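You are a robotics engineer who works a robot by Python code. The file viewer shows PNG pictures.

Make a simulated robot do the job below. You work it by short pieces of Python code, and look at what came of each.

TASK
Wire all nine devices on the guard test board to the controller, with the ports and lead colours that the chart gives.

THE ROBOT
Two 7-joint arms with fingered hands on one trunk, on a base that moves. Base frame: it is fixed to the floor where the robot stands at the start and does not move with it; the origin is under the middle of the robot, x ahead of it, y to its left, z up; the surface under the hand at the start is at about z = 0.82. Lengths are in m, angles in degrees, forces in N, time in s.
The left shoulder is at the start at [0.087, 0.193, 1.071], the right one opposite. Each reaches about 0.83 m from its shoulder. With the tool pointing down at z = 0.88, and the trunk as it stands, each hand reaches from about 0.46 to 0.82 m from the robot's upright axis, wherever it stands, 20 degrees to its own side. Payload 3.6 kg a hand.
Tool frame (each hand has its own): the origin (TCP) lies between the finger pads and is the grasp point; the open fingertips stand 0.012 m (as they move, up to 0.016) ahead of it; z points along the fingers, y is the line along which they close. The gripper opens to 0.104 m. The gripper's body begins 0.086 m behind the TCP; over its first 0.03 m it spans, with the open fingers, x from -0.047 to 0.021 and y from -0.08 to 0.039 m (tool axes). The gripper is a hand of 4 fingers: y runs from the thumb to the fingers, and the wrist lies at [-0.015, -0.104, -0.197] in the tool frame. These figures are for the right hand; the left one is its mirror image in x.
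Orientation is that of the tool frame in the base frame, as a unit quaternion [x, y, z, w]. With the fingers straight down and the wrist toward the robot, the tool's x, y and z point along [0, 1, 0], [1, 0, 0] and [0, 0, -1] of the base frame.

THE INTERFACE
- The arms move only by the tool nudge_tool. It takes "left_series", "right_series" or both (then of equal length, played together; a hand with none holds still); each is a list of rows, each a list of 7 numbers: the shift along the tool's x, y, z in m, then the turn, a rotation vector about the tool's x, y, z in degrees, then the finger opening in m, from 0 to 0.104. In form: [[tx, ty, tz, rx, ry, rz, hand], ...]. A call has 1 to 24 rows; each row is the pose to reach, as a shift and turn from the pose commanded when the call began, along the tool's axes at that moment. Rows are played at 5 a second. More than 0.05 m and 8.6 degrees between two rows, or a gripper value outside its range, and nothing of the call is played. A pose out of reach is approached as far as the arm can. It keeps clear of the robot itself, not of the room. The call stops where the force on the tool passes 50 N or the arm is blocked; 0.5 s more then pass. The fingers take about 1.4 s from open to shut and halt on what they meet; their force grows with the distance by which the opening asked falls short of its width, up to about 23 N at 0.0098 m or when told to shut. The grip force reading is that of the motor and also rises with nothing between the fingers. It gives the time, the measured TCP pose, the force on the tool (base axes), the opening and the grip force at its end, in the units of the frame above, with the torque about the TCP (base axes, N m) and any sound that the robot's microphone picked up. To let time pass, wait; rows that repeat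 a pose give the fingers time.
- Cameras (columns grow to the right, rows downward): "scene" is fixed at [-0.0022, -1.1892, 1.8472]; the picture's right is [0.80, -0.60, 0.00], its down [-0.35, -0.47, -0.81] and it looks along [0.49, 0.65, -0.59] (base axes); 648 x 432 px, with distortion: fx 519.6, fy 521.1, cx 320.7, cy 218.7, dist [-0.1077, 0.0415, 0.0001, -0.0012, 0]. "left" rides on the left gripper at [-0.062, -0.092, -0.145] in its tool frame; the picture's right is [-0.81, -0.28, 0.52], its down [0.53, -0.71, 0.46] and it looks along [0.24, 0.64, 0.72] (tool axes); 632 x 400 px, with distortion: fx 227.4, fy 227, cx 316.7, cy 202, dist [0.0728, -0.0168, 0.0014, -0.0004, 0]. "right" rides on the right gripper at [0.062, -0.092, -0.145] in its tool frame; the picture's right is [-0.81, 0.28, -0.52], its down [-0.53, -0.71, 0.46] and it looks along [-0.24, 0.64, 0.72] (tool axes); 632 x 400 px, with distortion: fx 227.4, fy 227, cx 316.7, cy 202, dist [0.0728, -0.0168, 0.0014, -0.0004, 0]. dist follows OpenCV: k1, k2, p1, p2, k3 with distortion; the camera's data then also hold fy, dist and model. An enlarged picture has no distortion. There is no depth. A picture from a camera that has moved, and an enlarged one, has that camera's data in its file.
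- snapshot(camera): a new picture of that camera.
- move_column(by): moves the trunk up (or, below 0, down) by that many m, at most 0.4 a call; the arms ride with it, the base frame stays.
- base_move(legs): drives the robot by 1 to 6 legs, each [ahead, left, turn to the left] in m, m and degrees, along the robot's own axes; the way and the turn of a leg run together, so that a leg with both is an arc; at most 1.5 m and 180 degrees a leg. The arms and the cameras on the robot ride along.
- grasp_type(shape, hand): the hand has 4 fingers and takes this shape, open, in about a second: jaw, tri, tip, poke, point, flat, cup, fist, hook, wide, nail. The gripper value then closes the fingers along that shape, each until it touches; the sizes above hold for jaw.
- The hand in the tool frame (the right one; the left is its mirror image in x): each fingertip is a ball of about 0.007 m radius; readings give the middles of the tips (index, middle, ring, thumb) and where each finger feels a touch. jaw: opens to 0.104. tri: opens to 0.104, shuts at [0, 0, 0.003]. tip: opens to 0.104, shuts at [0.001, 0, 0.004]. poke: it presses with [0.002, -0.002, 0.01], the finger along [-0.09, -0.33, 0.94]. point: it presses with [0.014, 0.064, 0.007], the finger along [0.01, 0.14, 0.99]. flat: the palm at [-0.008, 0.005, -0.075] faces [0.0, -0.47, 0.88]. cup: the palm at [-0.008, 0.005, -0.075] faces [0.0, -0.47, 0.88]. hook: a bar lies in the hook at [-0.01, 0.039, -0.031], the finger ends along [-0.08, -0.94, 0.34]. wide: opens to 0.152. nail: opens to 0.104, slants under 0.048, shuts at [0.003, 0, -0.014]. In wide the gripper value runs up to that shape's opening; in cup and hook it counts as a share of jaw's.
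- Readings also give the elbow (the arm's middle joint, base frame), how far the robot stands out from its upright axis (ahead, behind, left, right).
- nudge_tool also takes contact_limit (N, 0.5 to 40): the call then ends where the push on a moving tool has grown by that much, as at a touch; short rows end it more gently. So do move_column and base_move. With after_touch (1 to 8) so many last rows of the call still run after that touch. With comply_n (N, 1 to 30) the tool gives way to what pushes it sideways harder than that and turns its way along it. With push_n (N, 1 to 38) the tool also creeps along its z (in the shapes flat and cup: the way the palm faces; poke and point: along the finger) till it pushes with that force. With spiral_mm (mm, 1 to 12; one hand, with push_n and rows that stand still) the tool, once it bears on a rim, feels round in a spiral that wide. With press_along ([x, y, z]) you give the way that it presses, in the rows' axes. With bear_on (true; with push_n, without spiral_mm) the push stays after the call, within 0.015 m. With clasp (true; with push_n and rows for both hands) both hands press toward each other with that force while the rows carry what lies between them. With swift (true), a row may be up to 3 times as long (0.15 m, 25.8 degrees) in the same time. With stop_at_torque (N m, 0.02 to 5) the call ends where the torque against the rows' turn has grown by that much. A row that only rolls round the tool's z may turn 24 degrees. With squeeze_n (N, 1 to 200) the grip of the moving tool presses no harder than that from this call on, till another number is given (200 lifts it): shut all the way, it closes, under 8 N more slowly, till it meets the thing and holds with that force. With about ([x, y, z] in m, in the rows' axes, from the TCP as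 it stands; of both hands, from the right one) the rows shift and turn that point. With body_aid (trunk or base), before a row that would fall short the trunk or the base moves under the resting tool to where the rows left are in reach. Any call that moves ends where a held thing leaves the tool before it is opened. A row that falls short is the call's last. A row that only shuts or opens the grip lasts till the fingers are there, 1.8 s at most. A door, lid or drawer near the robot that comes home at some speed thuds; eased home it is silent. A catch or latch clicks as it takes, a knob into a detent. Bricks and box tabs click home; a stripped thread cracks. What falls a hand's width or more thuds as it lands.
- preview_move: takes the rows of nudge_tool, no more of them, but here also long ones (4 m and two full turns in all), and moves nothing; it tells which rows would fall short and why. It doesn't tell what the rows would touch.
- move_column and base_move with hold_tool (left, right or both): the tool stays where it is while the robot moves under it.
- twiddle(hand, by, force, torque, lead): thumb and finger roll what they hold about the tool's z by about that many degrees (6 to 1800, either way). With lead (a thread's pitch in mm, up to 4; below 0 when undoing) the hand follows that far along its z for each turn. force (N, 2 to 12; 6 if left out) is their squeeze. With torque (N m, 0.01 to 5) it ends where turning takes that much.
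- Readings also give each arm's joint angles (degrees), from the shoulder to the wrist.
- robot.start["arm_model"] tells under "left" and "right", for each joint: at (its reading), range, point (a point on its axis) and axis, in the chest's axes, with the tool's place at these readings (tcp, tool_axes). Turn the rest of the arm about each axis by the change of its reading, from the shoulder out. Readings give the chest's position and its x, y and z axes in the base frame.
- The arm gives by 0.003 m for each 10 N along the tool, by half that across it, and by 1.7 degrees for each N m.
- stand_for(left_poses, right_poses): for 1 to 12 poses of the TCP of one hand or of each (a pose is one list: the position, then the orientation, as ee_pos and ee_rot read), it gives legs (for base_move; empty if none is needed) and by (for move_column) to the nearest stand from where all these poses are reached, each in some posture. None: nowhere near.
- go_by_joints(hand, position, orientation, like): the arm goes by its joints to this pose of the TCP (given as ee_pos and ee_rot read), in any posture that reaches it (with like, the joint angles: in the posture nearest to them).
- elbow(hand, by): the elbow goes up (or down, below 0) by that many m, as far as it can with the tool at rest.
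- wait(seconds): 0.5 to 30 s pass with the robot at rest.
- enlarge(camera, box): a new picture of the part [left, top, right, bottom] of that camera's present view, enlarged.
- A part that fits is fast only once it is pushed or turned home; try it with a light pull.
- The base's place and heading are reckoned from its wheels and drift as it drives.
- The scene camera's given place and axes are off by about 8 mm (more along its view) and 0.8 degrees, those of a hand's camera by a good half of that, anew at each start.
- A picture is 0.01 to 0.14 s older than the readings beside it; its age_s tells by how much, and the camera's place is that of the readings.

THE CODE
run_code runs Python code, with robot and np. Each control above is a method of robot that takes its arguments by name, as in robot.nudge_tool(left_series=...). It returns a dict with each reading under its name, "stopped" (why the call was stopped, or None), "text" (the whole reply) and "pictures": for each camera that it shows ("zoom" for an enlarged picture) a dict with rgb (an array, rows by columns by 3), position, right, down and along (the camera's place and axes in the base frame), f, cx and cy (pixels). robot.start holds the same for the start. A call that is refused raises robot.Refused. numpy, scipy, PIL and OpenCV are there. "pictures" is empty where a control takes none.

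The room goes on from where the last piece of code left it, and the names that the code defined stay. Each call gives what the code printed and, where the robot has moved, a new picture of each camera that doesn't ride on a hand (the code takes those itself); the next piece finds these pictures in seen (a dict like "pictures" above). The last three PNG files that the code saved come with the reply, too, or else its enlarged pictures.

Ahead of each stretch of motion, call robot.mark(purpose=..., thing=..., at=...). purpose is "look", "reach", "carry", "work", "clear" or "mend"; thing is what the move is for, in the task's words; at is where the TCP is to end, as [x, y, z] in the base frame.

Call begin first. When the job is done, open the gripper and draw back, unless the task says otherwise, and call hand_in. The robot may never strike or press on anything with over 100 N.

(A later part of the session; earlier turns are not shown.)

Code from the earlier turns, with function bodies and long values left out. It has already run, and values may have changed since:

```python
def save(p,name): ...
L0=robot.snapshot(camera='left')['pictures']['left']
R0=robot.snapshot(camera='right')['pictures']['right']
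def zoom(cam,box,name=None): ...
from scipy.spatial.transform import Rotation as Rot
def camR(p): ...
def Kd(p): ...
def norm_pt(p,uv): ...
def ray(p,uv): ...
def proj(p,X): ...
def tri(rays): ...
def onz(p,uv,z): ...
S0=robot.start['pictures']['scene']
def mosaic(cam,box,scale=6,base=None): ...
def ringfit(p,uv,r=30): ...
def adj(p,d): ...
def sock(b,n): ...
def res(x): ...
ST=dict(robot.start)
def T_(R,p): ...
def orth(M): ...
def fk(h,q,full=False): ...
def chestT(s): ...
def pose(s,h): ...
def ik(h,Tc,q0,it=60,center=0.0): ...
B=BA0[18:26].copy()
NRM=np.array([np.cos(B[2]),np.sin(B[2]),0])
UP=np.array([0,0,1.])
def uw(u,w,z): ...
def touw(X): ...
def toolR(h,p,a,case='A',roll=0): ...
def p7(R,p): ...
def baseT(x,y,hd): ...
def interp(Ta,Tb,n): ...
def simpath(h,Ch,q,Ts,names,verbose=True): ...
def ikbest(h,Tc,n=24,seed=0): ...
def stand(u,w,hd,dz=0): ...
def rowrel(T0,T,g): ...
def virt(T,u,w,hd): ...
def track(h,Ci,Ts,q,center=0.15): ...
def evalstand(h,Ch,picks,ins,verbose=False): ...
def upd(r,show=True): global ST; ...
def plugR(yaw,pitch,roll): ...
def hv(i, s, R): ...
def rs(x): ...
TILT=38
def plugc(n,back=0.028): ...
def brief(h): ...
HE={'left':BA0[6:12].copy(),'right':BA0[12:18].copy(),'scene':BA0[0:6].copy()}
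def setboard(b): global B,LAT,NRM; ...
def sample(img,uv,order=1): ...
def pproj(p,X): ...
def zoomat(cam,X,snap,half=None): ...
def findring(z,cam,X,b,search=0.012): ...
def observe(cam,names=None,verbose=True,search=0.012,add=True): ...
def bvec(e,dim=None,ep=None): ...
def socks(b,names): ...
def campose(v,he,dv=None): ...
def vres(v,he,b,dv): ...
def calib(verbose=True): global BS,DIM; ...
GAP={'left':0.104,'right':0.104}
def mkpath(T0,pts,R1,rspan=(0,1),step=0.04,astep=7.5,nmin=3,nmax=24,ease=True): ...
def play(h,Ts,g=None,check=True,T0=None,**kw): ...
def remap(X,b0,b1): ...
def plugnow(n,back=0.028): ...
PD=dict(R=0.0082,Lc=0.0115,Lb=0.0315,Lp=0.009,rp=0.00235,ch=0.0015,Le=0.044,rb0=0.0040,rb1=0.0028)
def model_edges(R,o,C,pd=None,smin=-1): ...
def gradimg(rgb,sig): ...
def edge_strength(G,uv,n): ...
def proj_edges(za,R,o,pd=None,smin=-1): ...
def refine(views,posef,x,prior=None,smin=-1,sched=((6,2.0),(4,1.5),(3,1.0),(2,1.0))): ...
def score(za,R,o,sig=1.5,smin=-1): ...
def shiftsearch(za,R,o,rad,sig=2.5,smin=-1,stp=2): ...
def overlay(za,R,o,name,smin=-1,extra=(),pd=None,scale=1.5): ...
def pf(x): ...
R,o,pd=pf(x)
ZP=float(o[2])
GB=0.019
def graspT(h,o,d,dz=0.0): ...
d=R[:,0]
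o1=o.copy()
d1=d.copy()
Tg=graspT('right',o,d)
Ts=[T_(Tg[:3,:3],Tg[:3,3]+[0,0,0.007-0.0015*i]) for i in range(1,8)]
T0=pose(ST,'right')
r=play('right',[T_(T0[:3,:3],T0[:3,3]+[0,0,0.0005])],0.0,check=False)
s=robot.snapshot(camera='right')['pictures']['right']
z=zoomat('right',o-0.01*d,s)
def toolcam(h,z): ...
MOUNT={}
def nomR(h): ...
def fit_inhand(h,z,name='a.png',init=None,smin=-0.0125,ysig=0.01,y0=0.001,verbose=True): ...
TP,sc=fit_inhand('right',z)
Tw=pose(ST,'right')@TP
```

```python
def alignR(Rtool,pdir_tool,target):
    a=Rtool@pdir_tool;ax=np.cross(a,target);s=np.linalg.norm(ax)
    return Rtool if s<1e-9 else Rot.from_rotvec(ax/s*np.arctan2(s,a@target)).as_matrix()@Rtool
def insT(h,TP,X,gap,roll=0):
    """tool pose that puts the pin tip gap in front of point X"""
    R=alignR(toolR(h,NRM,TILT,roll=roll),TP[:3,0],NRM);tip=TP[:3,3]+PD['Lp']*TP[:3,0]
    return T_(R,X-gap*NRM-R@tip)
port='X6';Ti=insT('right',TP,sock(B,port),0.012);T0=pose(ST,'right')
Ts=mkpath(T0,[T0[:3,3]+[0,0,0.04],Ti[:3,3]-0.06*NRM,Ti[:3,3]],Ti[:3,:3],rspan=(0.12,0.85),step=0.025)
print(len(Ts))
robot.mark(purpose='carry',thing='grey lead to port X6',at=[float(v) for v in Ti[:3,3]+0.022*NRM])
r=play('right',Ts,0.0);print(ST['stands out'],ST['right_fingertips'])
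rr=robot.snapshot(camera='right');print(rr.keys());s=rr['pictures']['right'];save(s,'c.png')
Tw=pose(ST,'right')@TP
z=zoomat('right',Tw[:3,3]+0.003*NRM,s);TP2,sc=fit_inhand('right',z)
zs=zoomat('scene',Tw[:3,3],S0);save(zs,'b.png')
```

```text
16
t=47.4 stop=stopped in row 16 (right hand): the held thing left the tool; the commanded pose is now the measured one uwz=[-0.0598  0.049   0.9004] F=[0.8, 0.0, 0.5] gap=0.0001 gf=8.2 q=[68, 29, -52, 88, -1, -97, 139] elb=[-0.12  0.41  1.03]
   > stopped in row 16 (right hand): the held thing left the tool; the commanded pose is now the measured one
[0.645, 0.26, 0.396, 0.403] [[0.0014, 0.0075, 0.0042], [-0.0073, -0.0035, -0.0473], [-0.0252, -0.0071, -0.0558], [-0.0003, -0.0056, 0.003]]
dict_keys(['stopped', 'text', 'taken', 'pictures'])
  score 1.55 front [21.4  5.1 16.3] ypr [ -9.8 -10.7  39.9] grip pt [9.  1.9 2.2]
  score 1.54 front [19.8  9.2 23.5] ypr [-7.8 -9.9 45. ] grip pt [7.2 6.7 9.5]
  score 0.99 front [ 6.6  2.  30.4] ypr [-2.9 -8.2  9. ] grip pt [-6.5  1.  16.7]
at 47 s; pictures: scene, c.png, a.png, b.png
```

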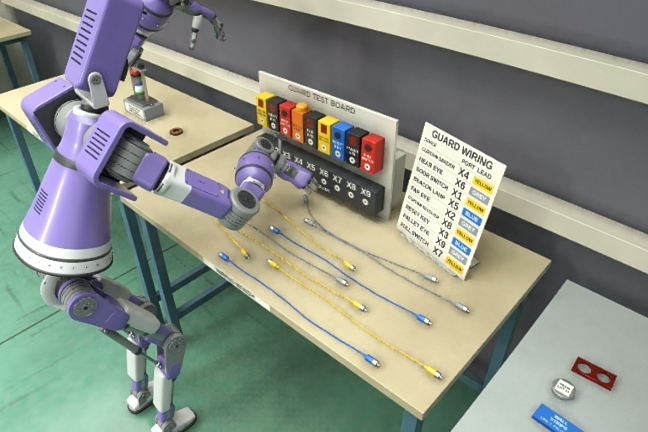

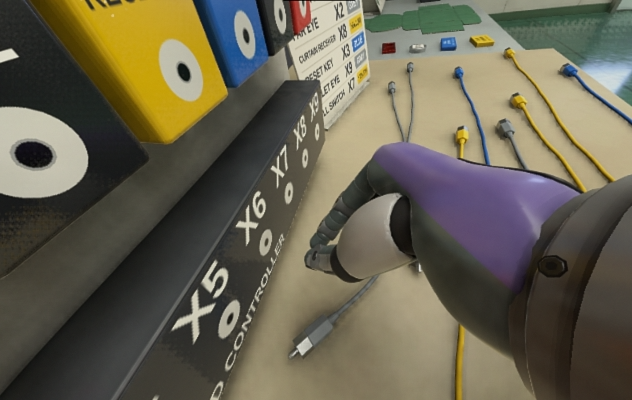

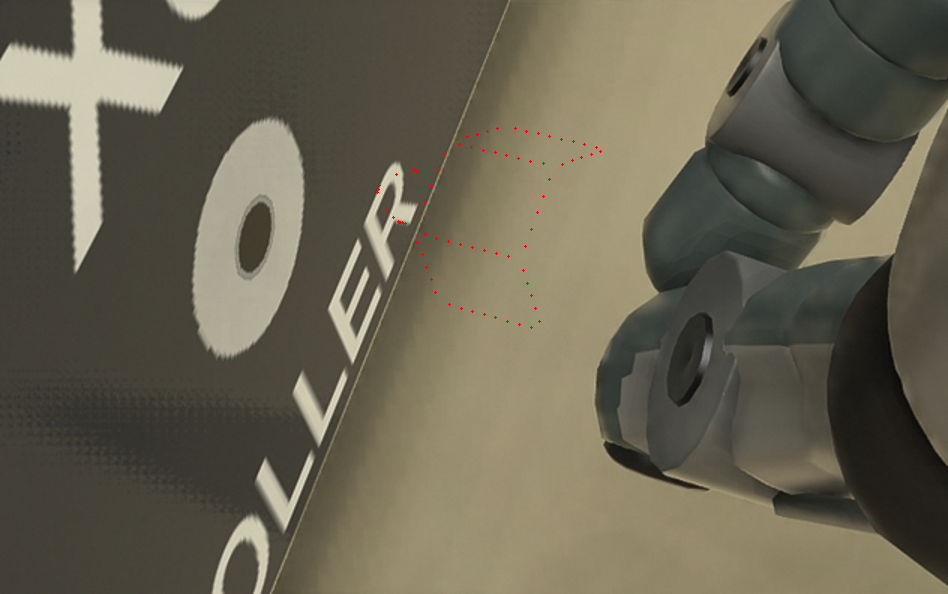

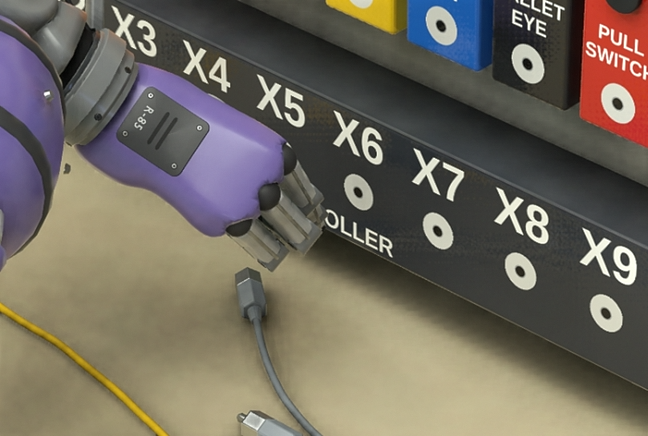

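```python
print(rr['taken'],rr['text'])
v=observe('right',verbose=True);calib()
sa=adj(s,HE['right']+v['dv'])
t_=onz(sa,(290,357),ZP);c_=onz(sa,(335,315),ZP);d=(t_-c_)/np.linalg.norm(t_-c_);o=t_-0.01*d;print(touw(t_),touw(c_),np.linalg.norm(t_-c_))
z=zoomat('right',o-0.012*d,s);za=adj(z,HE['right']+v['dv'])
def fit_table(views,o,yaw,rad=30,yaws=(0,),rolls=(0,15,30,45),freez=False,name='a.png',verbose=True):
    za=views[0];best=[]
    for dy in yaws:
      for roll in rolls:
        R=plugR(yaw+np.radians(dy),0,np.radians(roll));sc,D=shiftsearch(za,R,o,rad,stp=3);best.append((sc,dy,roll,D))
    best.sort(key=lambda t:-t[0]);out=[]
    def pf(x): return plugR(x[3],x[4],x[5]),x[:3],None
    for sc,dy,roll,D in best[:4]:
        oo=onz(za,pproj(za,o)+D,o[2])
        x=refine(views,pf,[*oo,yaw+np.radians(dy),0,np.radians(roll)],lambda x:np.array([(x[2]-o[2])/(0.01 if freez else 0.00005),x[4]/(0.2 if freez else 0.002)]))
        out.append((score(za,*pf(x)[:2],1.0),x))
    out.sort(key=lambda t:-t[0]);sc,x=out[0]
    if verbose: print(f'  plug score {sc:.2f} uwz',touw(x[:3]),'ypr',np.round(np.degrees(x[3:]),1),'moved',np.round((x[:3]-o)*1000,1))
    R,oo,_=pf(x)
    if name: overlay(za,R,oo,name)
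    return T_(R,oo),sc
zs=zoomat('scene',o-0.012*d,S0,half=24);zsa=adj(zs,HE['scene'])
Tp,sc=fit_table([za],o,np.arctan2(d[1],d[0]),yaws=(-5,0,5),freez=True);save(zs,'b.png')
```

```text
taken
right X5:120,11.6,[-2.9, -6.2] X6:120,11.6,[-5.4, -6.3] X7:120,11.6,[-8.0, -6.5] X8:119,11.6,[-10.8, -6.7] X9:115,11.7,[-13.7, -6.8] D6:104,11.5,[-5.2, -1.0] D7:120,11.5,[-7.7, -1.0] D8:86,11.5,[-10.5, -1.0]
cost 9.1 n 234 max 1.4
scene [-3.55  3.82  0.98 -0.46 -0.1   0.3 ] +- [3.95 2.26 3.15 0.05 0.16 0.12]
left [ 0.72  3.28 -3.86  0.15 -0.4   0.38] +- [1.61 1.22 1.48 0.13 0.12 0.16]
right [-0.59 -4.06 -0.07  0.06 -0.23  0.2 ] +- [0.66 1.24 1.3  0.08 0.14 0.15]
dim [0.06   0.8969 1.0271] [0.0001 0.0018 0.0017] EP0 [0.8932 0.0587 0.175 ] EP [0.8932 0.0577 0.1757] [0.0007 0.0007 0.0033]
last dv [array([ 0.3 ,  0.1 , -0.06,  0.  , -0.06,  0.02]), array([-0.09,  0.02,  0.07, -0.03, -0.07, -0.02])]
[0.0025 0.03   0.8288] [-0.0366  0.0606  0.8288] 0.04967653202344791
  plug score 4.44 uwz [-0.0039  0.0354  0.8297] ypr [60.9 -1.8 31.4] moved [0.5 1.6 0.9]
at 47 s; pictures: a.png, b.png
```

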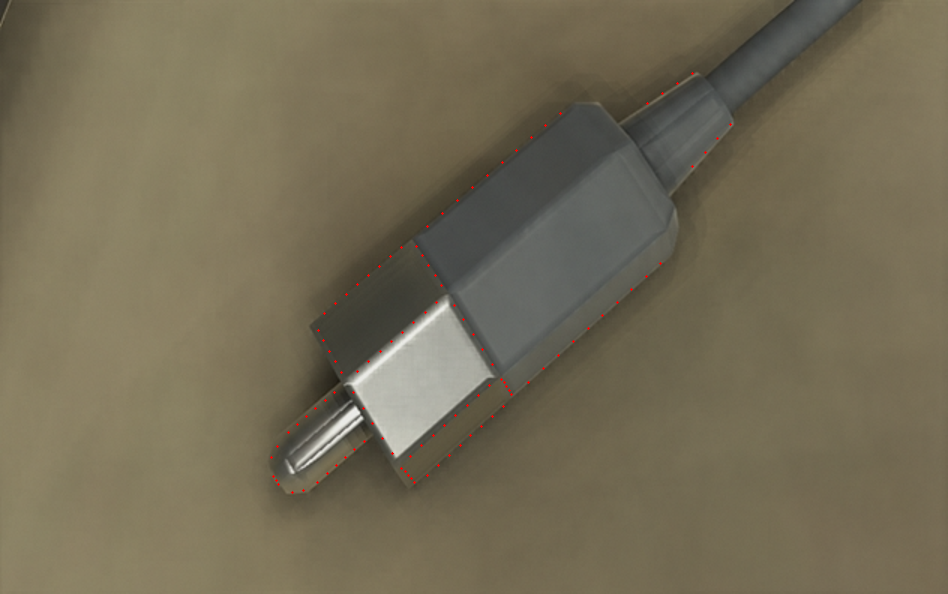

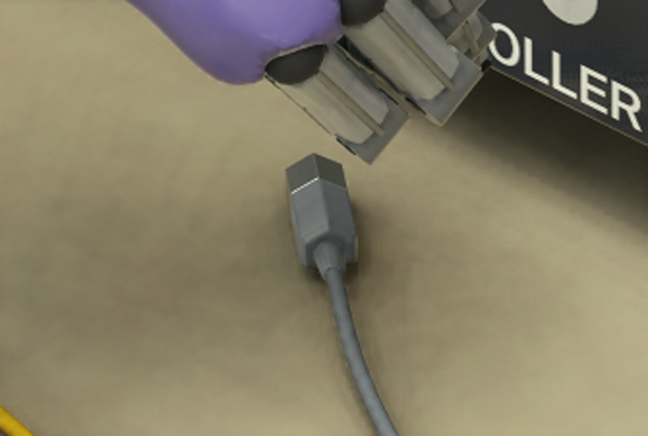

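```python
Tfall=Tp.copy()
a=zoom('right',[290,205,370,295],'a.png')
robot.mark(purpose='mend',thing='dropped grey plug',at=[float(v) for v in Tfall[:3,3]-0.02*Tfall[:3,0]])
r=upd(robot.grasp_type(shape='nail',hand='right'),False);brief('right');print(ST['right_fingertips'],ST['right_shape']);GAP['right']=0.104
s=robot.snapshot(camera='right')['pictures']['right'];save(s,'b.png')
```

```text
t=48.3 stop=None uwz=[-0.0605  0.0469  0.9004] F=[-0.3, 0.1, 0.7] gap=0.0955 gf=0.0 q=[68, 29, -52, 88, -1, -97, 139] elb=[-0.12  0.41  1.03]
[[-0.0005, 0.0528, 0.0034], [-0.0073, -0.0035, -0.0473], [-0.0252, -0.0071, -0.0558], [0.0011, -0.0564, 0.0025]] nail
at 49 s; pictures: scene, a.png, b.png
```

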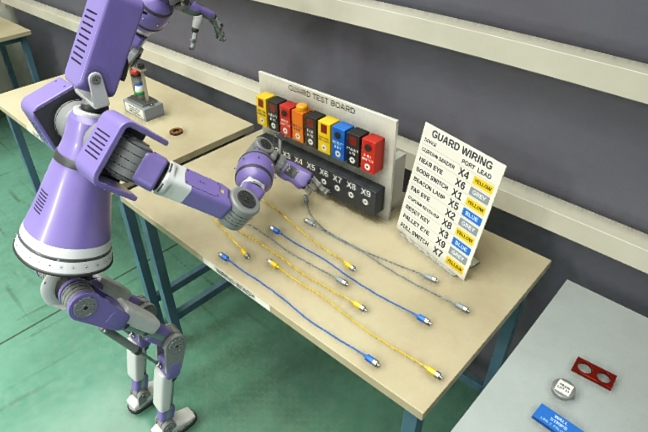

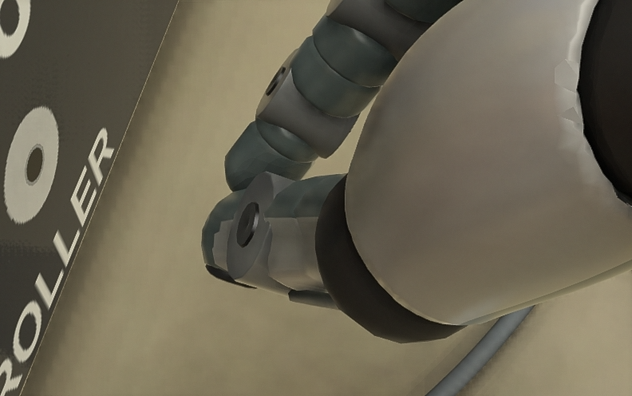

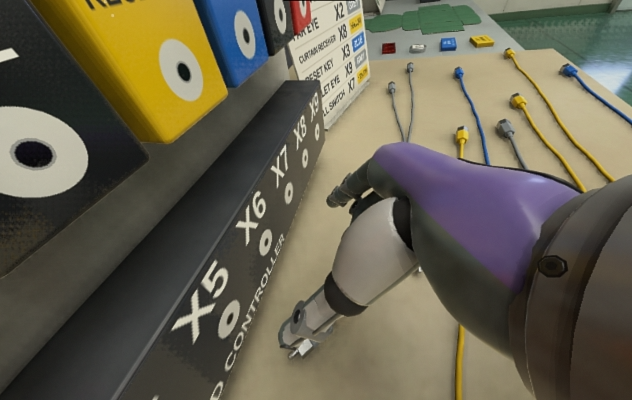

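```python
GB=0.022
d=Tfall[:3,0].copy();d[2]=0;d/=np.linalg.norm(d);o=Tfall[:3,3].copy();o[2]=0.8283
Rg=toolR('right',d,TILT);tipc=np.array([0.002,0,-0.006])
pg=o-GB*d-Rg@tipc
T0=pose(ST,'right');Ts=mkpath(T0,[(T0[:3,3]+pg)/2+[0,0,0.025]-0.01*NRM,pg+[0,0,0.028]-0.01*d],Rg,step=0.02)
r=play('right',Ts,np.maximum(np.linspace(0.075,0.0,len(Ts)),0.027));print(ST['right_fingertips'])
s=robot.snapshot(camera='right')['pictures']['right']
T0=pose(ST,'right');a=zoomat('right',T0[:3,3]-0.008*T0[:3,2],s);save(a,'a.png')
b=zoomat('scene',T0[:3,3],S0,half=27);save(b,'b.png')
sl=robot.snapshot(camera='left')['pictures']['left'];c=zoomat('left',T0[:3,3],sl,half=30);save(c,'c.png')
```

```text
t=53.6 stop=None uwz=[-0.0267  0.0546  0.8484] F=[0.2, -0.2, 0.6] gap=0.0267 gf=0.0 q=[64, 48, -60, 91, 19, -43, 108] elb=[-0.21  0.47  1.06]
[[0.0018, 0.0202, -0.0147], [-0.0082, -0.0044, -0.0475], [-0.0243, -0.007, -0.0561], [0.0016, -0.0209, -0.015]]
at 54 s; pictures: scene, a.png, b.png, c.png
```

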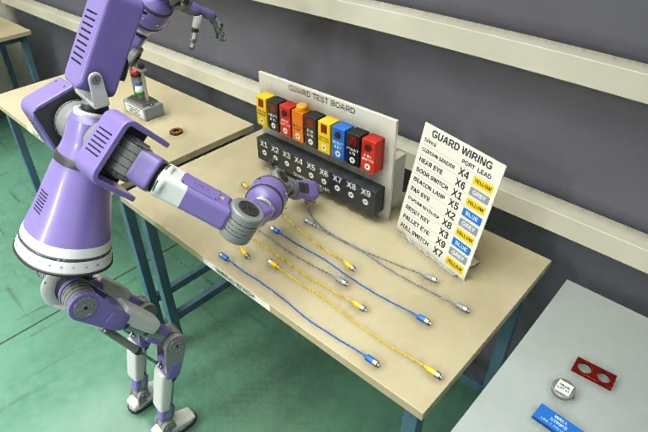

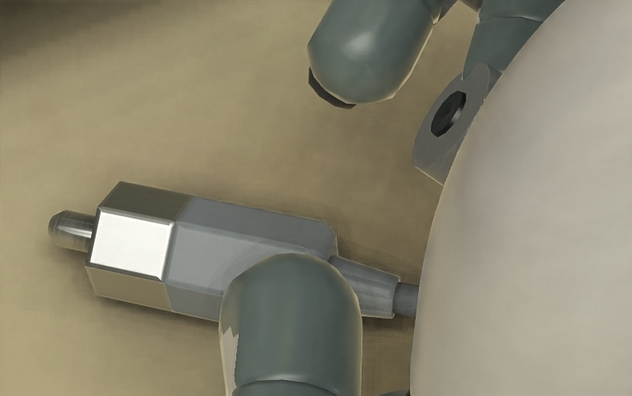

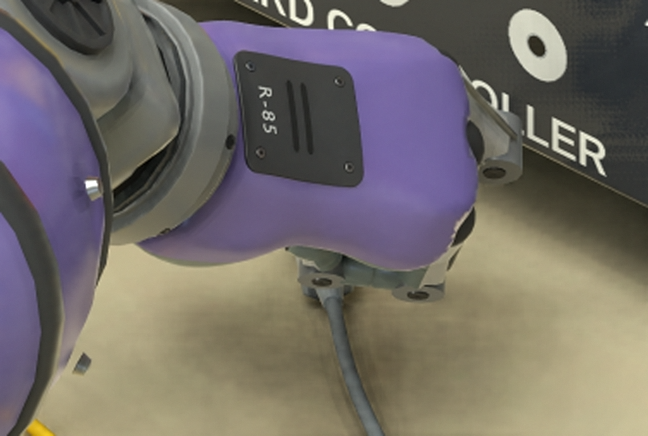

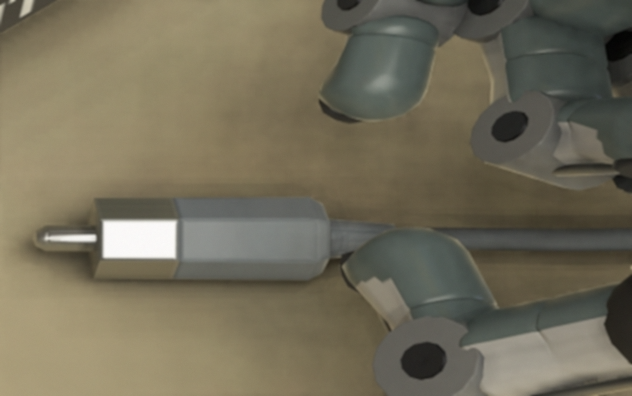

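```python
v=observe('right',verbose=False);vl=observe('left',verbose=False);calib()
aa=adj(a,HE['right']+v['dv']);ca=adj(c,HE['left']+vl['dv']);ba=adj(b,HE['scene']);Ti=np.linalg.inv(T0)
def tl(X): return np.round((Ti[:3,:3]@X+Ti[:3,3])*1000,1)
X,e=tri([ray(aa,(449,113)),ray(ca,(510,127))]);print('mid DIP +x face',tl(X),e)
X,e=tri([ray(aa,(328,96)),ray(ca,(336,115))]);print('index nail',tl(X),e)
def onx(p,uv,x):
    o,vv=ray(p,uv);o=Ti[:3,:3]@o+Ti[:3,3];vv=Ti[:3,:3]@vv;return np.round((o+vv*(x-o[0])/vv[0])*1000,1)
print('thumb IP',onx(ca,(424,361),0.010),'index DIP',onx(ca,(348,-2),0.009),'thumb nail',onx(ca,(345,265),0.007),'index nail',onx(ca,(320,103),0.006))
for xx in (-0.033,-0.038): print('ring',onx(ba,(323,281),xx),onx(ba,(420,294),xx))
print('index PIP',onx(ba,(495,172),-0.004))
Tp,sc=fit_table([aa,ca],Tfall[:3,3],np.arctan2(d[1],d[0]),freez=True);print(tl(Tp[:3,3]))
c2=zoomat('left',T0[:3,3]-0.035*T0[:3,2]-0.01*T0[:3,0],sl,half=40);save(c2,'c.png')
```

```text
cost 11.8 n 288 max 1.4
scene [-4.66  3.83  2.03 -0.46 -0.06  0.33] +- [3.99 2.2  3.08 0.05 0.16 0.12]
left [ 0.98  2.99 -3.47  0.17 -0.38  0.43] +- [1.58 1.2  1.49 0.12 0.11 0.15]
right [-0.68 -4.09  0.07  0.04 -0.22  0.24] +- [0.66 1.21 1.28 0.08 0.14 0.15]
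dim [0.06   0.8973 1.0273] [0.0001 0.0018 0.0017] EP0 [0.893  0.058  0.1741] EP [0.8931 0.0574 0.1751] [0.0007 0.0007 0.0033]
last dv [array([-0.44,  0.59,  0.52, -0.08, -0.04,  0.02]), array([ 0.  ,  0.01,  0.19, -0.  ,  0.01,  0.02])]
mid DIP +x face [ -0.2   1.2 -34.4] [np.float64(0.0001430793589648721), np.float64(0.00014307935896480035)]
index nail [ 3.3 14.1 -8.2] [np.float64(0.00022536130906585064), np.float64(0.00022536130906581215)]
thumb IP [ 10.  -45.9 -23.5] index DIP [  9.   34.2 -18.1] thumb nail [  7.  -20.3  -9.8] index nail [ 6.  16.2 -8.1]
ring [-33.   -6.5 -50.3] [-33.   21.9 -30.5]
ring [-38.   -7.8 -66.1] [-38.   20.3 -46.6]
index PIP [ -4.   45.3 -45.5]
  plug score 5.21 uwz [-0.0041  0.0349  0.8292] ypr [60.4 -1.2 33.3] moved [ 0.4 -0.3 -0.5]
[11.6  0.9 33.4]
at 54 s; pictures: a.png, c.png
```

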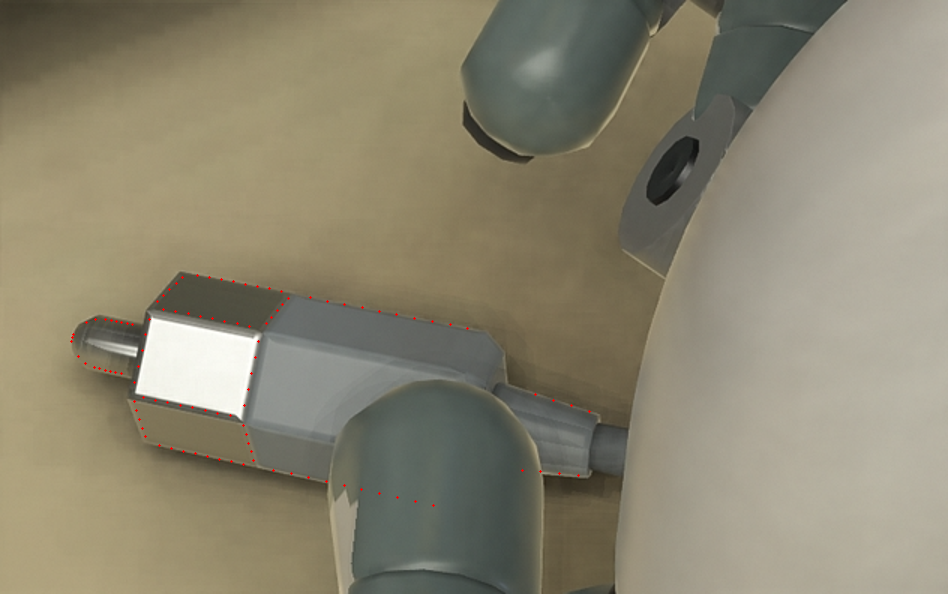

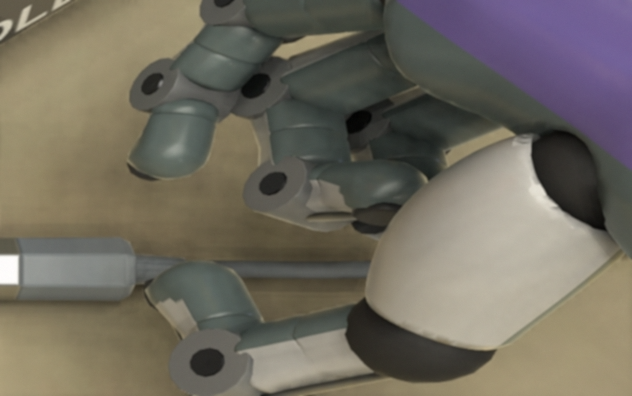

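```python
TILT=30;GB=0.023;ZT=0.8200
def TIPC(h): return np.array([0.0018 if h=='right' else -0.0018,0.0,-0.0145])
def graspT(h,Tp,zc=0.829,tilt=None):
    d=Tp[:3,0].copy();d[2]=0;d/=np.linalg.norm(d);o=Tp[:3,3]-GB*Tp[:3,0];o[2]=zc
    Rg=toolR(h,d,tilt or TILT);return T_(Rg,o-Rg@TIPC(h))
Tg=graspT('right',Tp);T0=pose(ST,'right');print(Tg[:3,3]-T0[:3,3])
Ts=mkpath(T0,[Tg[:3,3]+[0,0,0.02],Tg[:3,3]+[0,0,0.003]],Tg[:3,:3],rspan=(0,0.7),step=0.02,nmin=4)
r=play('right',Ts,0.027);print(pose(ST,'right')[:3,3]-Tg[:3,3])
T0=pose(ST,'right');dn=[float(v) for v in T0[:3,:3].T@-UP]
r=play('right',[T0]*5,0.027,check=False,push_n=3,press_along=dn);print(pose(ST,'right')[:3,3]-Tg[:3,3]);print([l for l in r['text'].split('\n') if not l.startswith('left')][-8:])
s=robot.snapshot(camera='right')['pictures']['right'];a=zoomat('right',Tp[:3,3]-0.012*d,s);save(a,'a.png')
sl=robot.snapshot(camera='left')['pictures']['left'];c=zoomat('left',Tp[:3,3]-0.025*d,sl,half=30);save(c,'c.png')
```

```text
[ 0.0068  0.0104 -0.0329]
t=54.9 stop=None uwz=[-0.0158  0.047   0.8187] F=[0.0, 0.7, 0.5] gap=0.028 gf=0.0 q=[68, 42, -63, 84, 20, -49, 102] elb=[-0.18  0.44  1.05]
[-0.0013  0.0014  0.0032]
t=56.2 stop=None uwz=[-0.0174  0.0451  0.8154] F=[-0.2, -0.8, 2.8] gap=0.028 gf=0.1 q=[67, 42, -63, 84, 19, -48, 102] elb=[-0.17  0.44  1.05]
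   > right_touch: [-, [-0.0114, 0.0019, -0.0244], -, -]
[ 0.0008  0.0001 -0.0001]
['right_joint angles: [67.2, 41.7, -63.2, 83.5, 19.3, -48.5, 102.4]', 'right_elbow: [0.4878, -0.1908, 1.0453]', "right joints allow a turn about the tool's z of: [100.0, -100.0]", 'trunk travel left (down, up): [-0.447, 0.089]', 'robot x, y, heading: [0.1993, 0.1505, 7.9]', 'stands out: [0.675, 0.26, 0.396, 0.457]', 'chest position: [0.2376, 0.1574, 1.2257]', 'chest axes: [[0.9081, 0.1258, -0.3993], [-0.1372, 0.9905, 0.0], [0.3956, 0.0548, 0.9168]]']
at 56 s; pictures: scene, a.png, c.png
```

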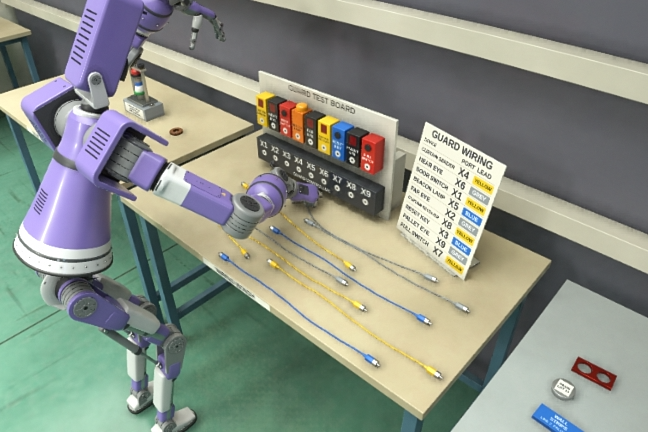

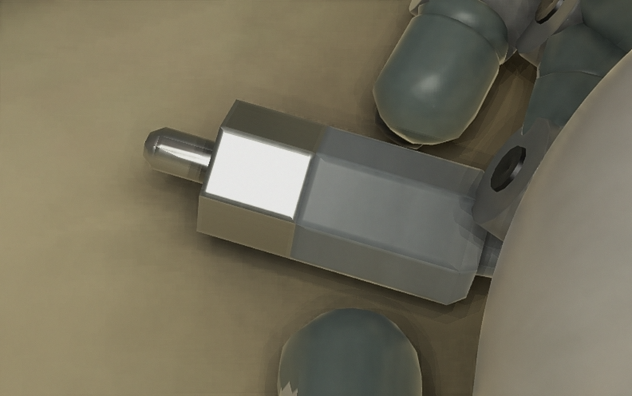

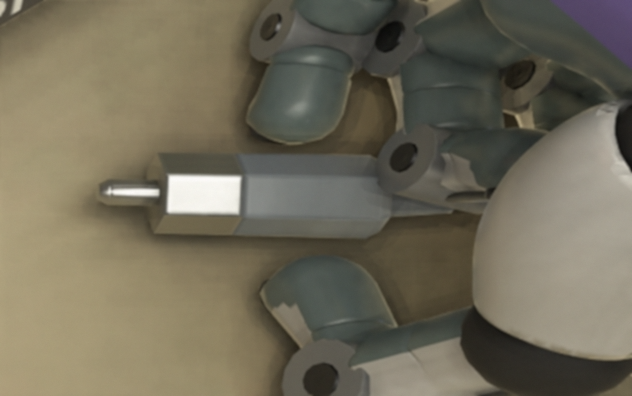

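```python
v=observe('right',verbose=False);vl=observe('left',verbose=False);calib(False)
aa=adj(a,HE['right']+v['dv']);ca=adj(c,HE['left']+vl['dv'])
def pf6(x): return plugR(x[3],x[4],x[5]),x[:3],None
out=[]
for pt in (0,6,12,18):
    R=plugR(np.arctan2(d[1],d[0]),np.radians(pt),np.radians(32));o=Tp[:3,3]+[0,0,0.03*np.sin(np.radians(pt))]
    x=refine([aa,ca],pf6,[*o,np.arctan2(d[1],d[0]),np.radians(pt),np.radians(32)],sched=((12,2.5),(8,2.0),(5,2.0),(3,1.5),(2,1.0)))
    out.append((score(aa,*pf6(x)[:2],1.0),x));print(out[-1][0],touw(x[:3]),np.degrees(x[3:]))
x=max(out,key=lambda t:t[0])[1];overlay(aa,*pf6(x)[:2],'a.png');overlay(ca,*pf6(x)[:2],'c.png');
```

```text
5.041398568106234 [-0.0041  0.0355  0.8314] [60.2227  2.2469 31.0055]
5.054242271874521 [-0.0041  0.0354  0.8313] [60.3312  2.573  31.0092]
5.055937126695282 [-0.0042  0.0354  0.8313] [60.2813  2.7637 31.0382]
1.9435042724099012 [-0.0056  0.0335  0.8326] [56.8991  6.6909 44.6893]
at 56 s; pictures: a.png, c.png
```

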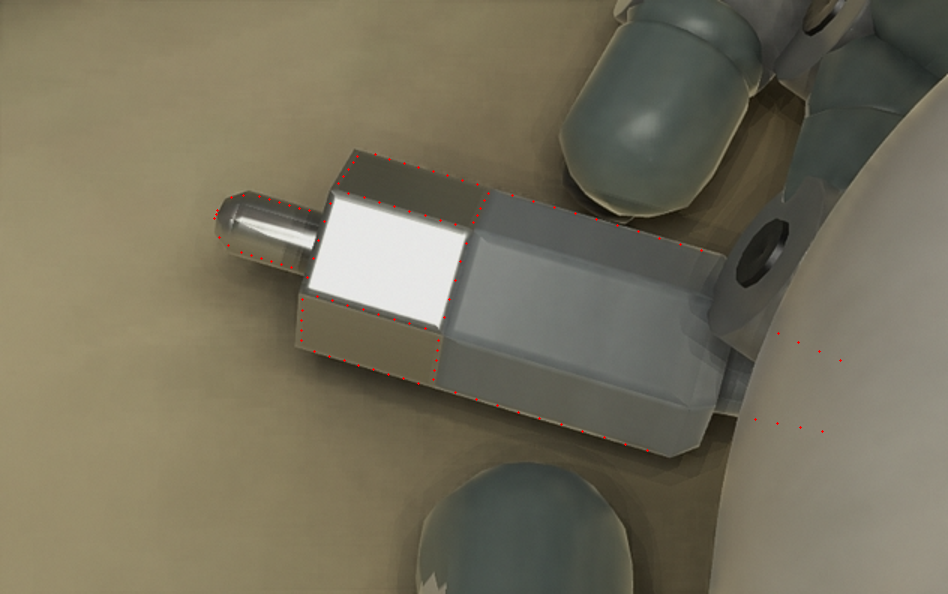

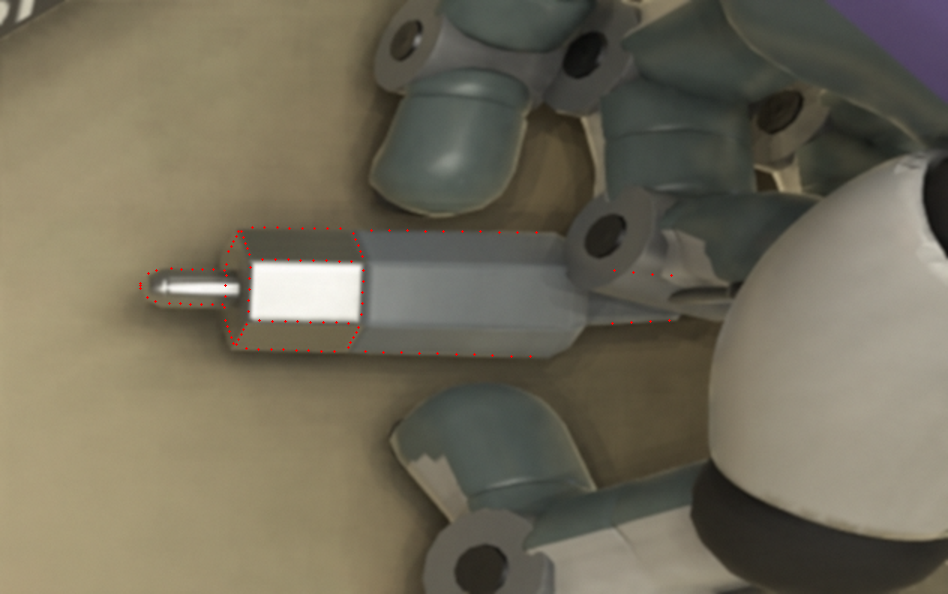

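```python
T0=pose(ST,'right')
r=play('right',[T0],0.0,check=False,push_n=3,press_along=dn,squeeze_n=12);print(pose(ST,'right')[:3,3]-Tg[:3,3],ST['right_fingertips'])
s=robot.snapshot(camera='right')['pictures']['right'];a=zoomat('right',Tp[:3,3]-0.012*d,s)
sl=robot.snapshot(camera='left')['pictures']['left'];c=zoomat('left',Tp[:3,3]-0.025*d,sl,half=30)
v=observe('right',verbose=False,add=False);aa=adj(a,HE['right']);ca=adj(c,HE['left']+vl['dv'])
x=refine([aa],pf6,x,smin=-0.015,sched=((14,2.5),(8,2.0),(5,2.0),(3,1.5),(2,1.0)));print(touw(x[:3]),np.degrees(x[3:]))
overlay(aa,*pf6(x)[:2],'a.png',smin=-0.015);overlay(ca,*pf6(x)[:2],'c.png');
```

```text
t=57.5 stop=None uwz=[-0.0167  0.0477  0.8128] F=[-0.5, -0.6, 1.5] gap=0.0131 gf=11.9 q=[67, 42, -63, 83, 19, -48, 102] elb=[-0.17  0.44  1.05]
   > right_touch: [[0.0035, 0.0082, -0.0145], -, -, [0.0016, -0.0104, -0.014]]
[-0.0018  0.0005 -0.0027] [[0.0026, 0.0122, -0.0137], [-0.009, -0.0036, -0.0501], [-0.0245, -0.0071, -0.0577], [0.0025, -0.0148, -0.0163]]
[-0.0036  0.0367  0.8336] [57.7361  0.5716 39.7877]
at 58 s; pictures: scene, a.png, c.png
```

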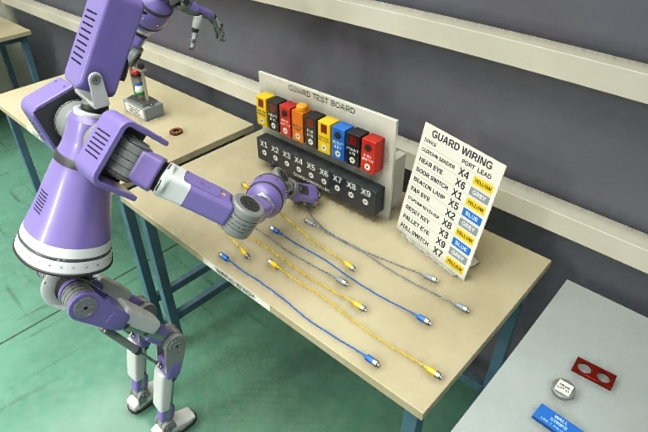

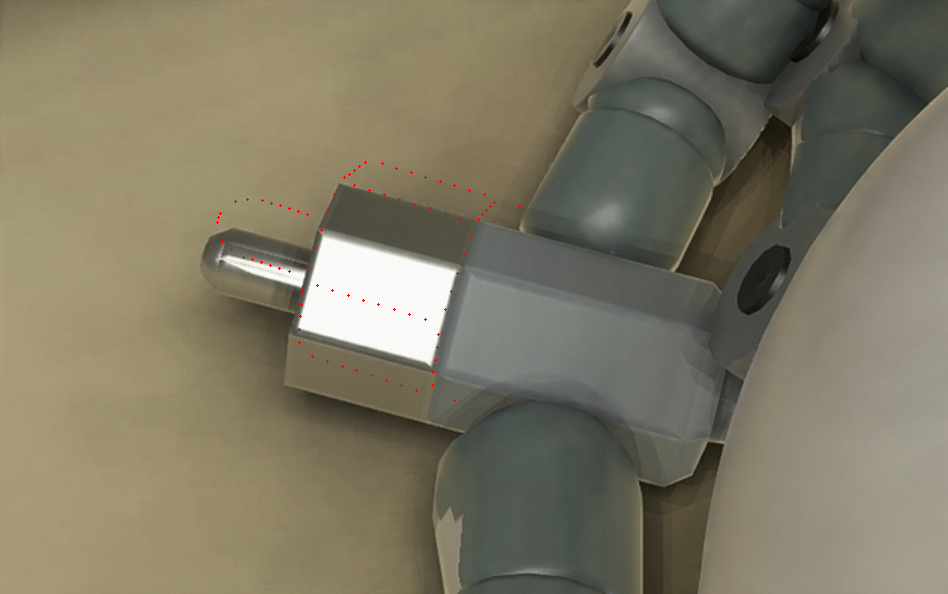

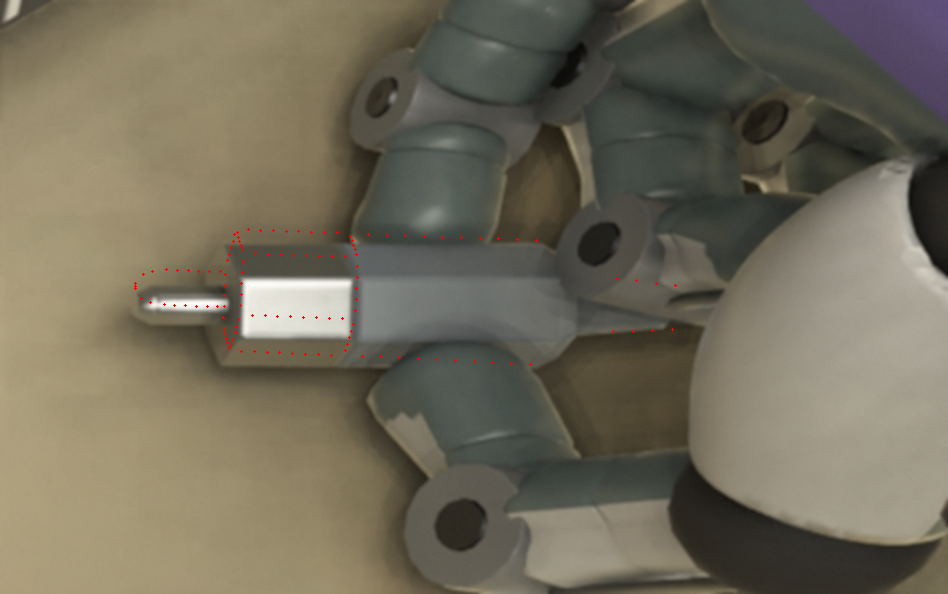

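```python
MS_={'left':[MOUNT['left']],'right':[MOUNT['right']]}
def snap(h):
    s=robot.snapshot(camera=h)['pictures'][h]
    if h!='scene':
        MS_[h].append(np.linalg.inv(pose(ST,h))@T_(camR(s),s['position']))
        M=np.mean(MS_[h],0);MOUNT[h]=T_(orth(M[:3,:3]),M[:3,3])
    return s
def fit_inhand(h,z,name='a.png',smin=-0.032,ysig=0.004,y0=-0.001,verbose=True,extra=(),grid=None):
    za=toolcam(h,z);Rn=nomR(h);g0=TIPC(h)+[0,y0,0];C=np.array(za['position'])
    def pf(x): return Rn@plugR(x[3],x[4],x[5]),x[:3],None
    cands=[]
    for yw,pt,rl in grid or [(yw,pt,rl) for yw in(-7,0,7) for pt in(-6,5,16) for rl in(10,30,50)]:
        a=np.radians([yw,pt,rl]);R=Rn@plugR(*a);o=g0+GB*R[:,0]
        sc,D=shiftsearch(za,R,o,48,smin=smin,stp=3,sig=2.5)
        oo,vv=ray(za,pproj(za,o)+D);cands.append((sc,np.r_[oo+vv*np.linalg.norm(o-C),a]))
    cands.sort(key=lambda t:-t[0]);out=[]
    def prior(x):
        R,o,_=pf(x);return np.array([((o-GB*R[:,0])[1]-y0)/ysig,x[3]/0.2,x[4]/0.3])
    for sc,x in cands[:6]:
        x=refine([za],pf,x,prior,smin,sched=((9,2.5),(6,2.0),(4,2.0),(3,1.5),(2,1.0),(2,1.0)));R,o,_=pf(x);out.append((score(za,R,o,1.0,smin),x))
    out.sort(key=lambda t:-t[0]);sc,x=out[0];R,o,_=pf(x)
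    if verbose:
        for s_,x_ in out[:2]: print(f'  score {s_:.2f} front',np.round(x_[:3]*1000,1),'ypr',np.round(np.degrees(x_[3:]),1),'grip pt',np.round((x_[:3]-GB*pf(x_)[0][:,0])*1000,1))
    if name: overlay(za,R,o,name,smin,extra)
    return T_(R,o),sc
s=snap('right');TP,sc=fit_inhand('right',a)
Tw=T_(camR(a),a['position'])@np.linalg.inv(MOUNT['right'])@TP
e=Rot.from_matrix(Tw[:3,:3]).as_euler('ZYX');x=np.r_[Tw[:3,3],e[0],-e[1],e[2]];print(touw(x[:3]),np.degrees(x[3:]))
x=refine([aa,ca],pf6,x,smin=-0.032,sched=((8,2.0),(5,2.0),(3,1.5),(2,1.0)));print(touw(x[:3]),np.degrees(x[3:]))
```

```text
score 4.31 front [24.5 -2.7 -6.7] ypr [ 1.9  3.5 31.9] grip pt [  3.9  -2.  -17. ]
  score 4.29 front [24.5 -2.8 -6.8] ypr [ 1.9  3.4 32.1] grip pt [  4.   -2.  -17.1]
[-0.0018  0.0379  0.8318] [62.3395  3.4264 32.2382]
[-0.002   0.0373  0.8311] [62.9376  4.4898 31.658 ]
at 58 s; pictures: a.png
```

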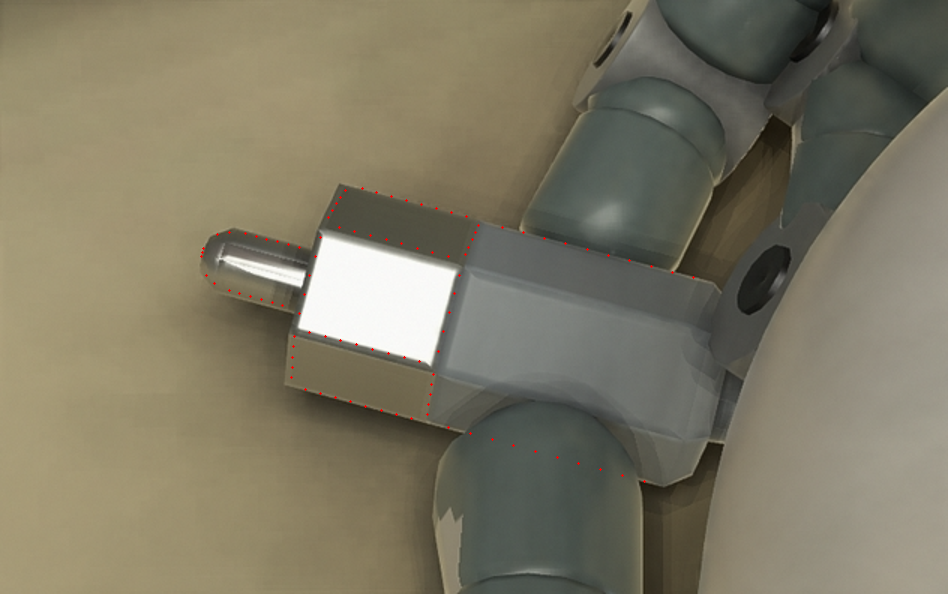

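```python
port='X6';Ti=insT('right',TP,sock(B,port),0.012);T0=pose(ST,'right')
Ts=mkpath(T0,[T0[:3,3]+[0,0,0.03]-0.005*NRM,Ti[:3,3]-0.03*NRM,Ti[:3,3]],Ti[:3,:3],rspan=(0.12,0.85),step=0.02,astep=6.5)
robot.mark(purpose='carry',thing='grey lead to port X6',at=[float(v) for v in Ti[:3,3]+0.022*NRM])
r=play('right',Ts,0.0);print(ST['stands out'],ST['right_fingertips'])
s=snap('right');save(s,'b.png')
Tw=pose(ST,'right')@TP
z=zoomat('right',Tw[:3,3]-0.002*NRM,s);TP2,sc=fit_inhand('right',z)
sl=snap('left');c=zoomat('left',Tw[:3,3],sl,half=30);save(c,'c.png')
```

```text
t=60.3 stop=None uwz=[-0.0613  0.0394  0.8812] F=[0.3, 0.4, -0.2] gap=0.0105 gf=11.5 q=[74, 26, -55, 76, 8, -98, 132] elb=[-0.1   0.38  1.05]
   > right_touch: [[0.0041, 0.007, -0.0155], -, -, [0.0023, -0.0081, -0.0147]]
[0.647, 0.26, 0.396, 0.387] [[0.0032, 0.0106, -0.0149], [-0.0089, -0.0031, -0.0581], [-0.0256, -0.0053, -0.0651], [0.0018, -0.0137, -0.0153]]
  score 4.65 front [23.6  0.  -1.9] ypr [ 4.   3.8 61.3] grip pt [  3.    1.6 -12.1]
  score 4.51 front [ 26.6  -7.1 -11.8] ypr [5.1 5.9 8. ] grip pt [  5.6  -5.1 -21.1]
at 60 s; pictures: scene, b.png, a.png, c.png
```

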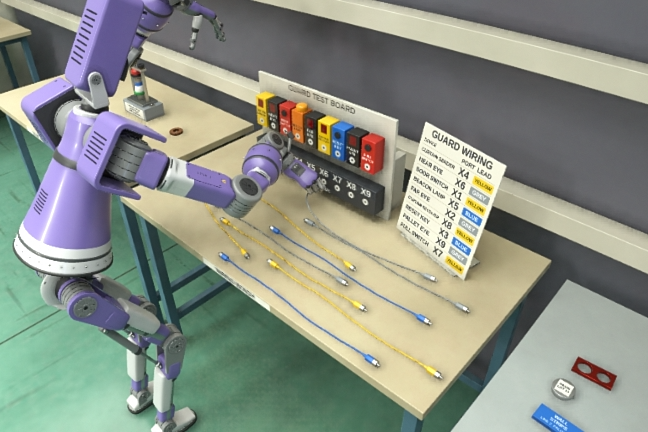

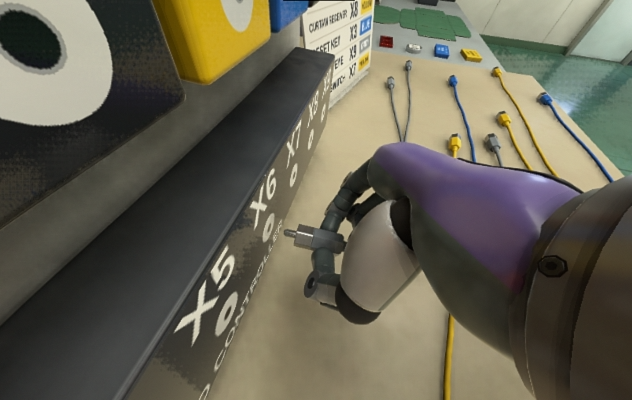

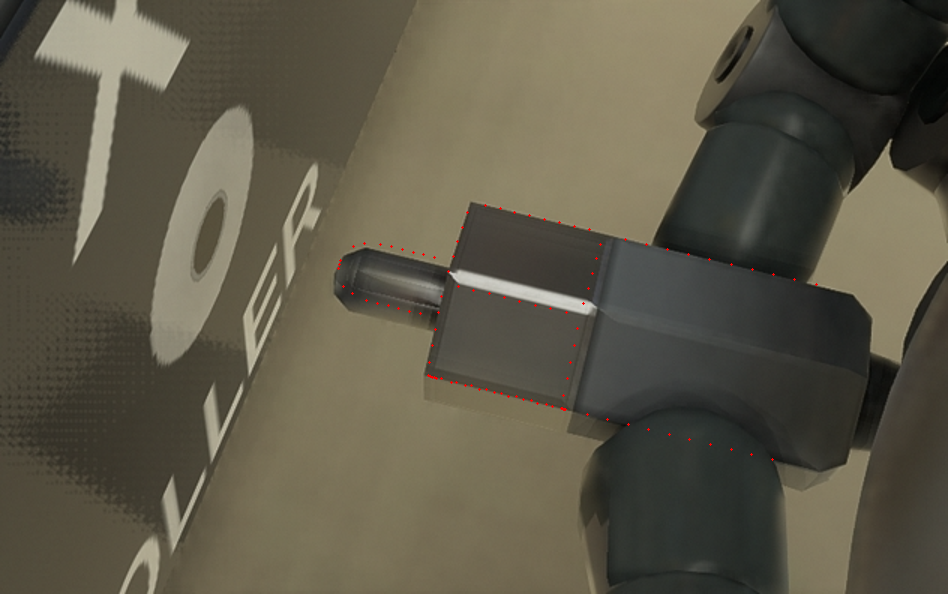

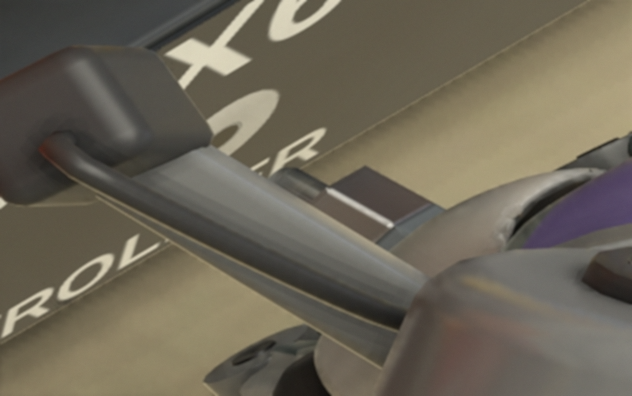

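```python
def score(za,R,o,sig=1.5,smin=-1):
    G=za.setdefault('_G',{}).get(sig)
    if G is None: G=za['_G'][sig]=gradimg(za['rgb'],sig)
    P,uv,n,W=proj_edges(za,R,o,None,smin);off=np.array([-1,-0.5,0,0.5,1.])
    S=edge_strength(G,uv[:,None]+n[:,None]*off[None,:,None],n[:,None]).max(1)
    return 10*(W*np.clip(S/2.5,0,1)).sum()/W.sum()
TP2,sc=fit_inhand('right',z)
save(sl,'b.png')
c=zoomat('left',np.array(s['position']),sl,half=70);save(c,'c.png')
```

```text
score 8.23 front [23.6  0.  -1.9] ypr [ 4.   3.8 61.3] grip pt [  3.    1.6 -12.1]
  score 7.98 front [25.5 -4.7 -7.6] ypr [ 5.7  6.6 15.4] grip pt [  4.5  -2.4 -16.7]
at 60 s; pictures: a.png, b.png, c.png
```

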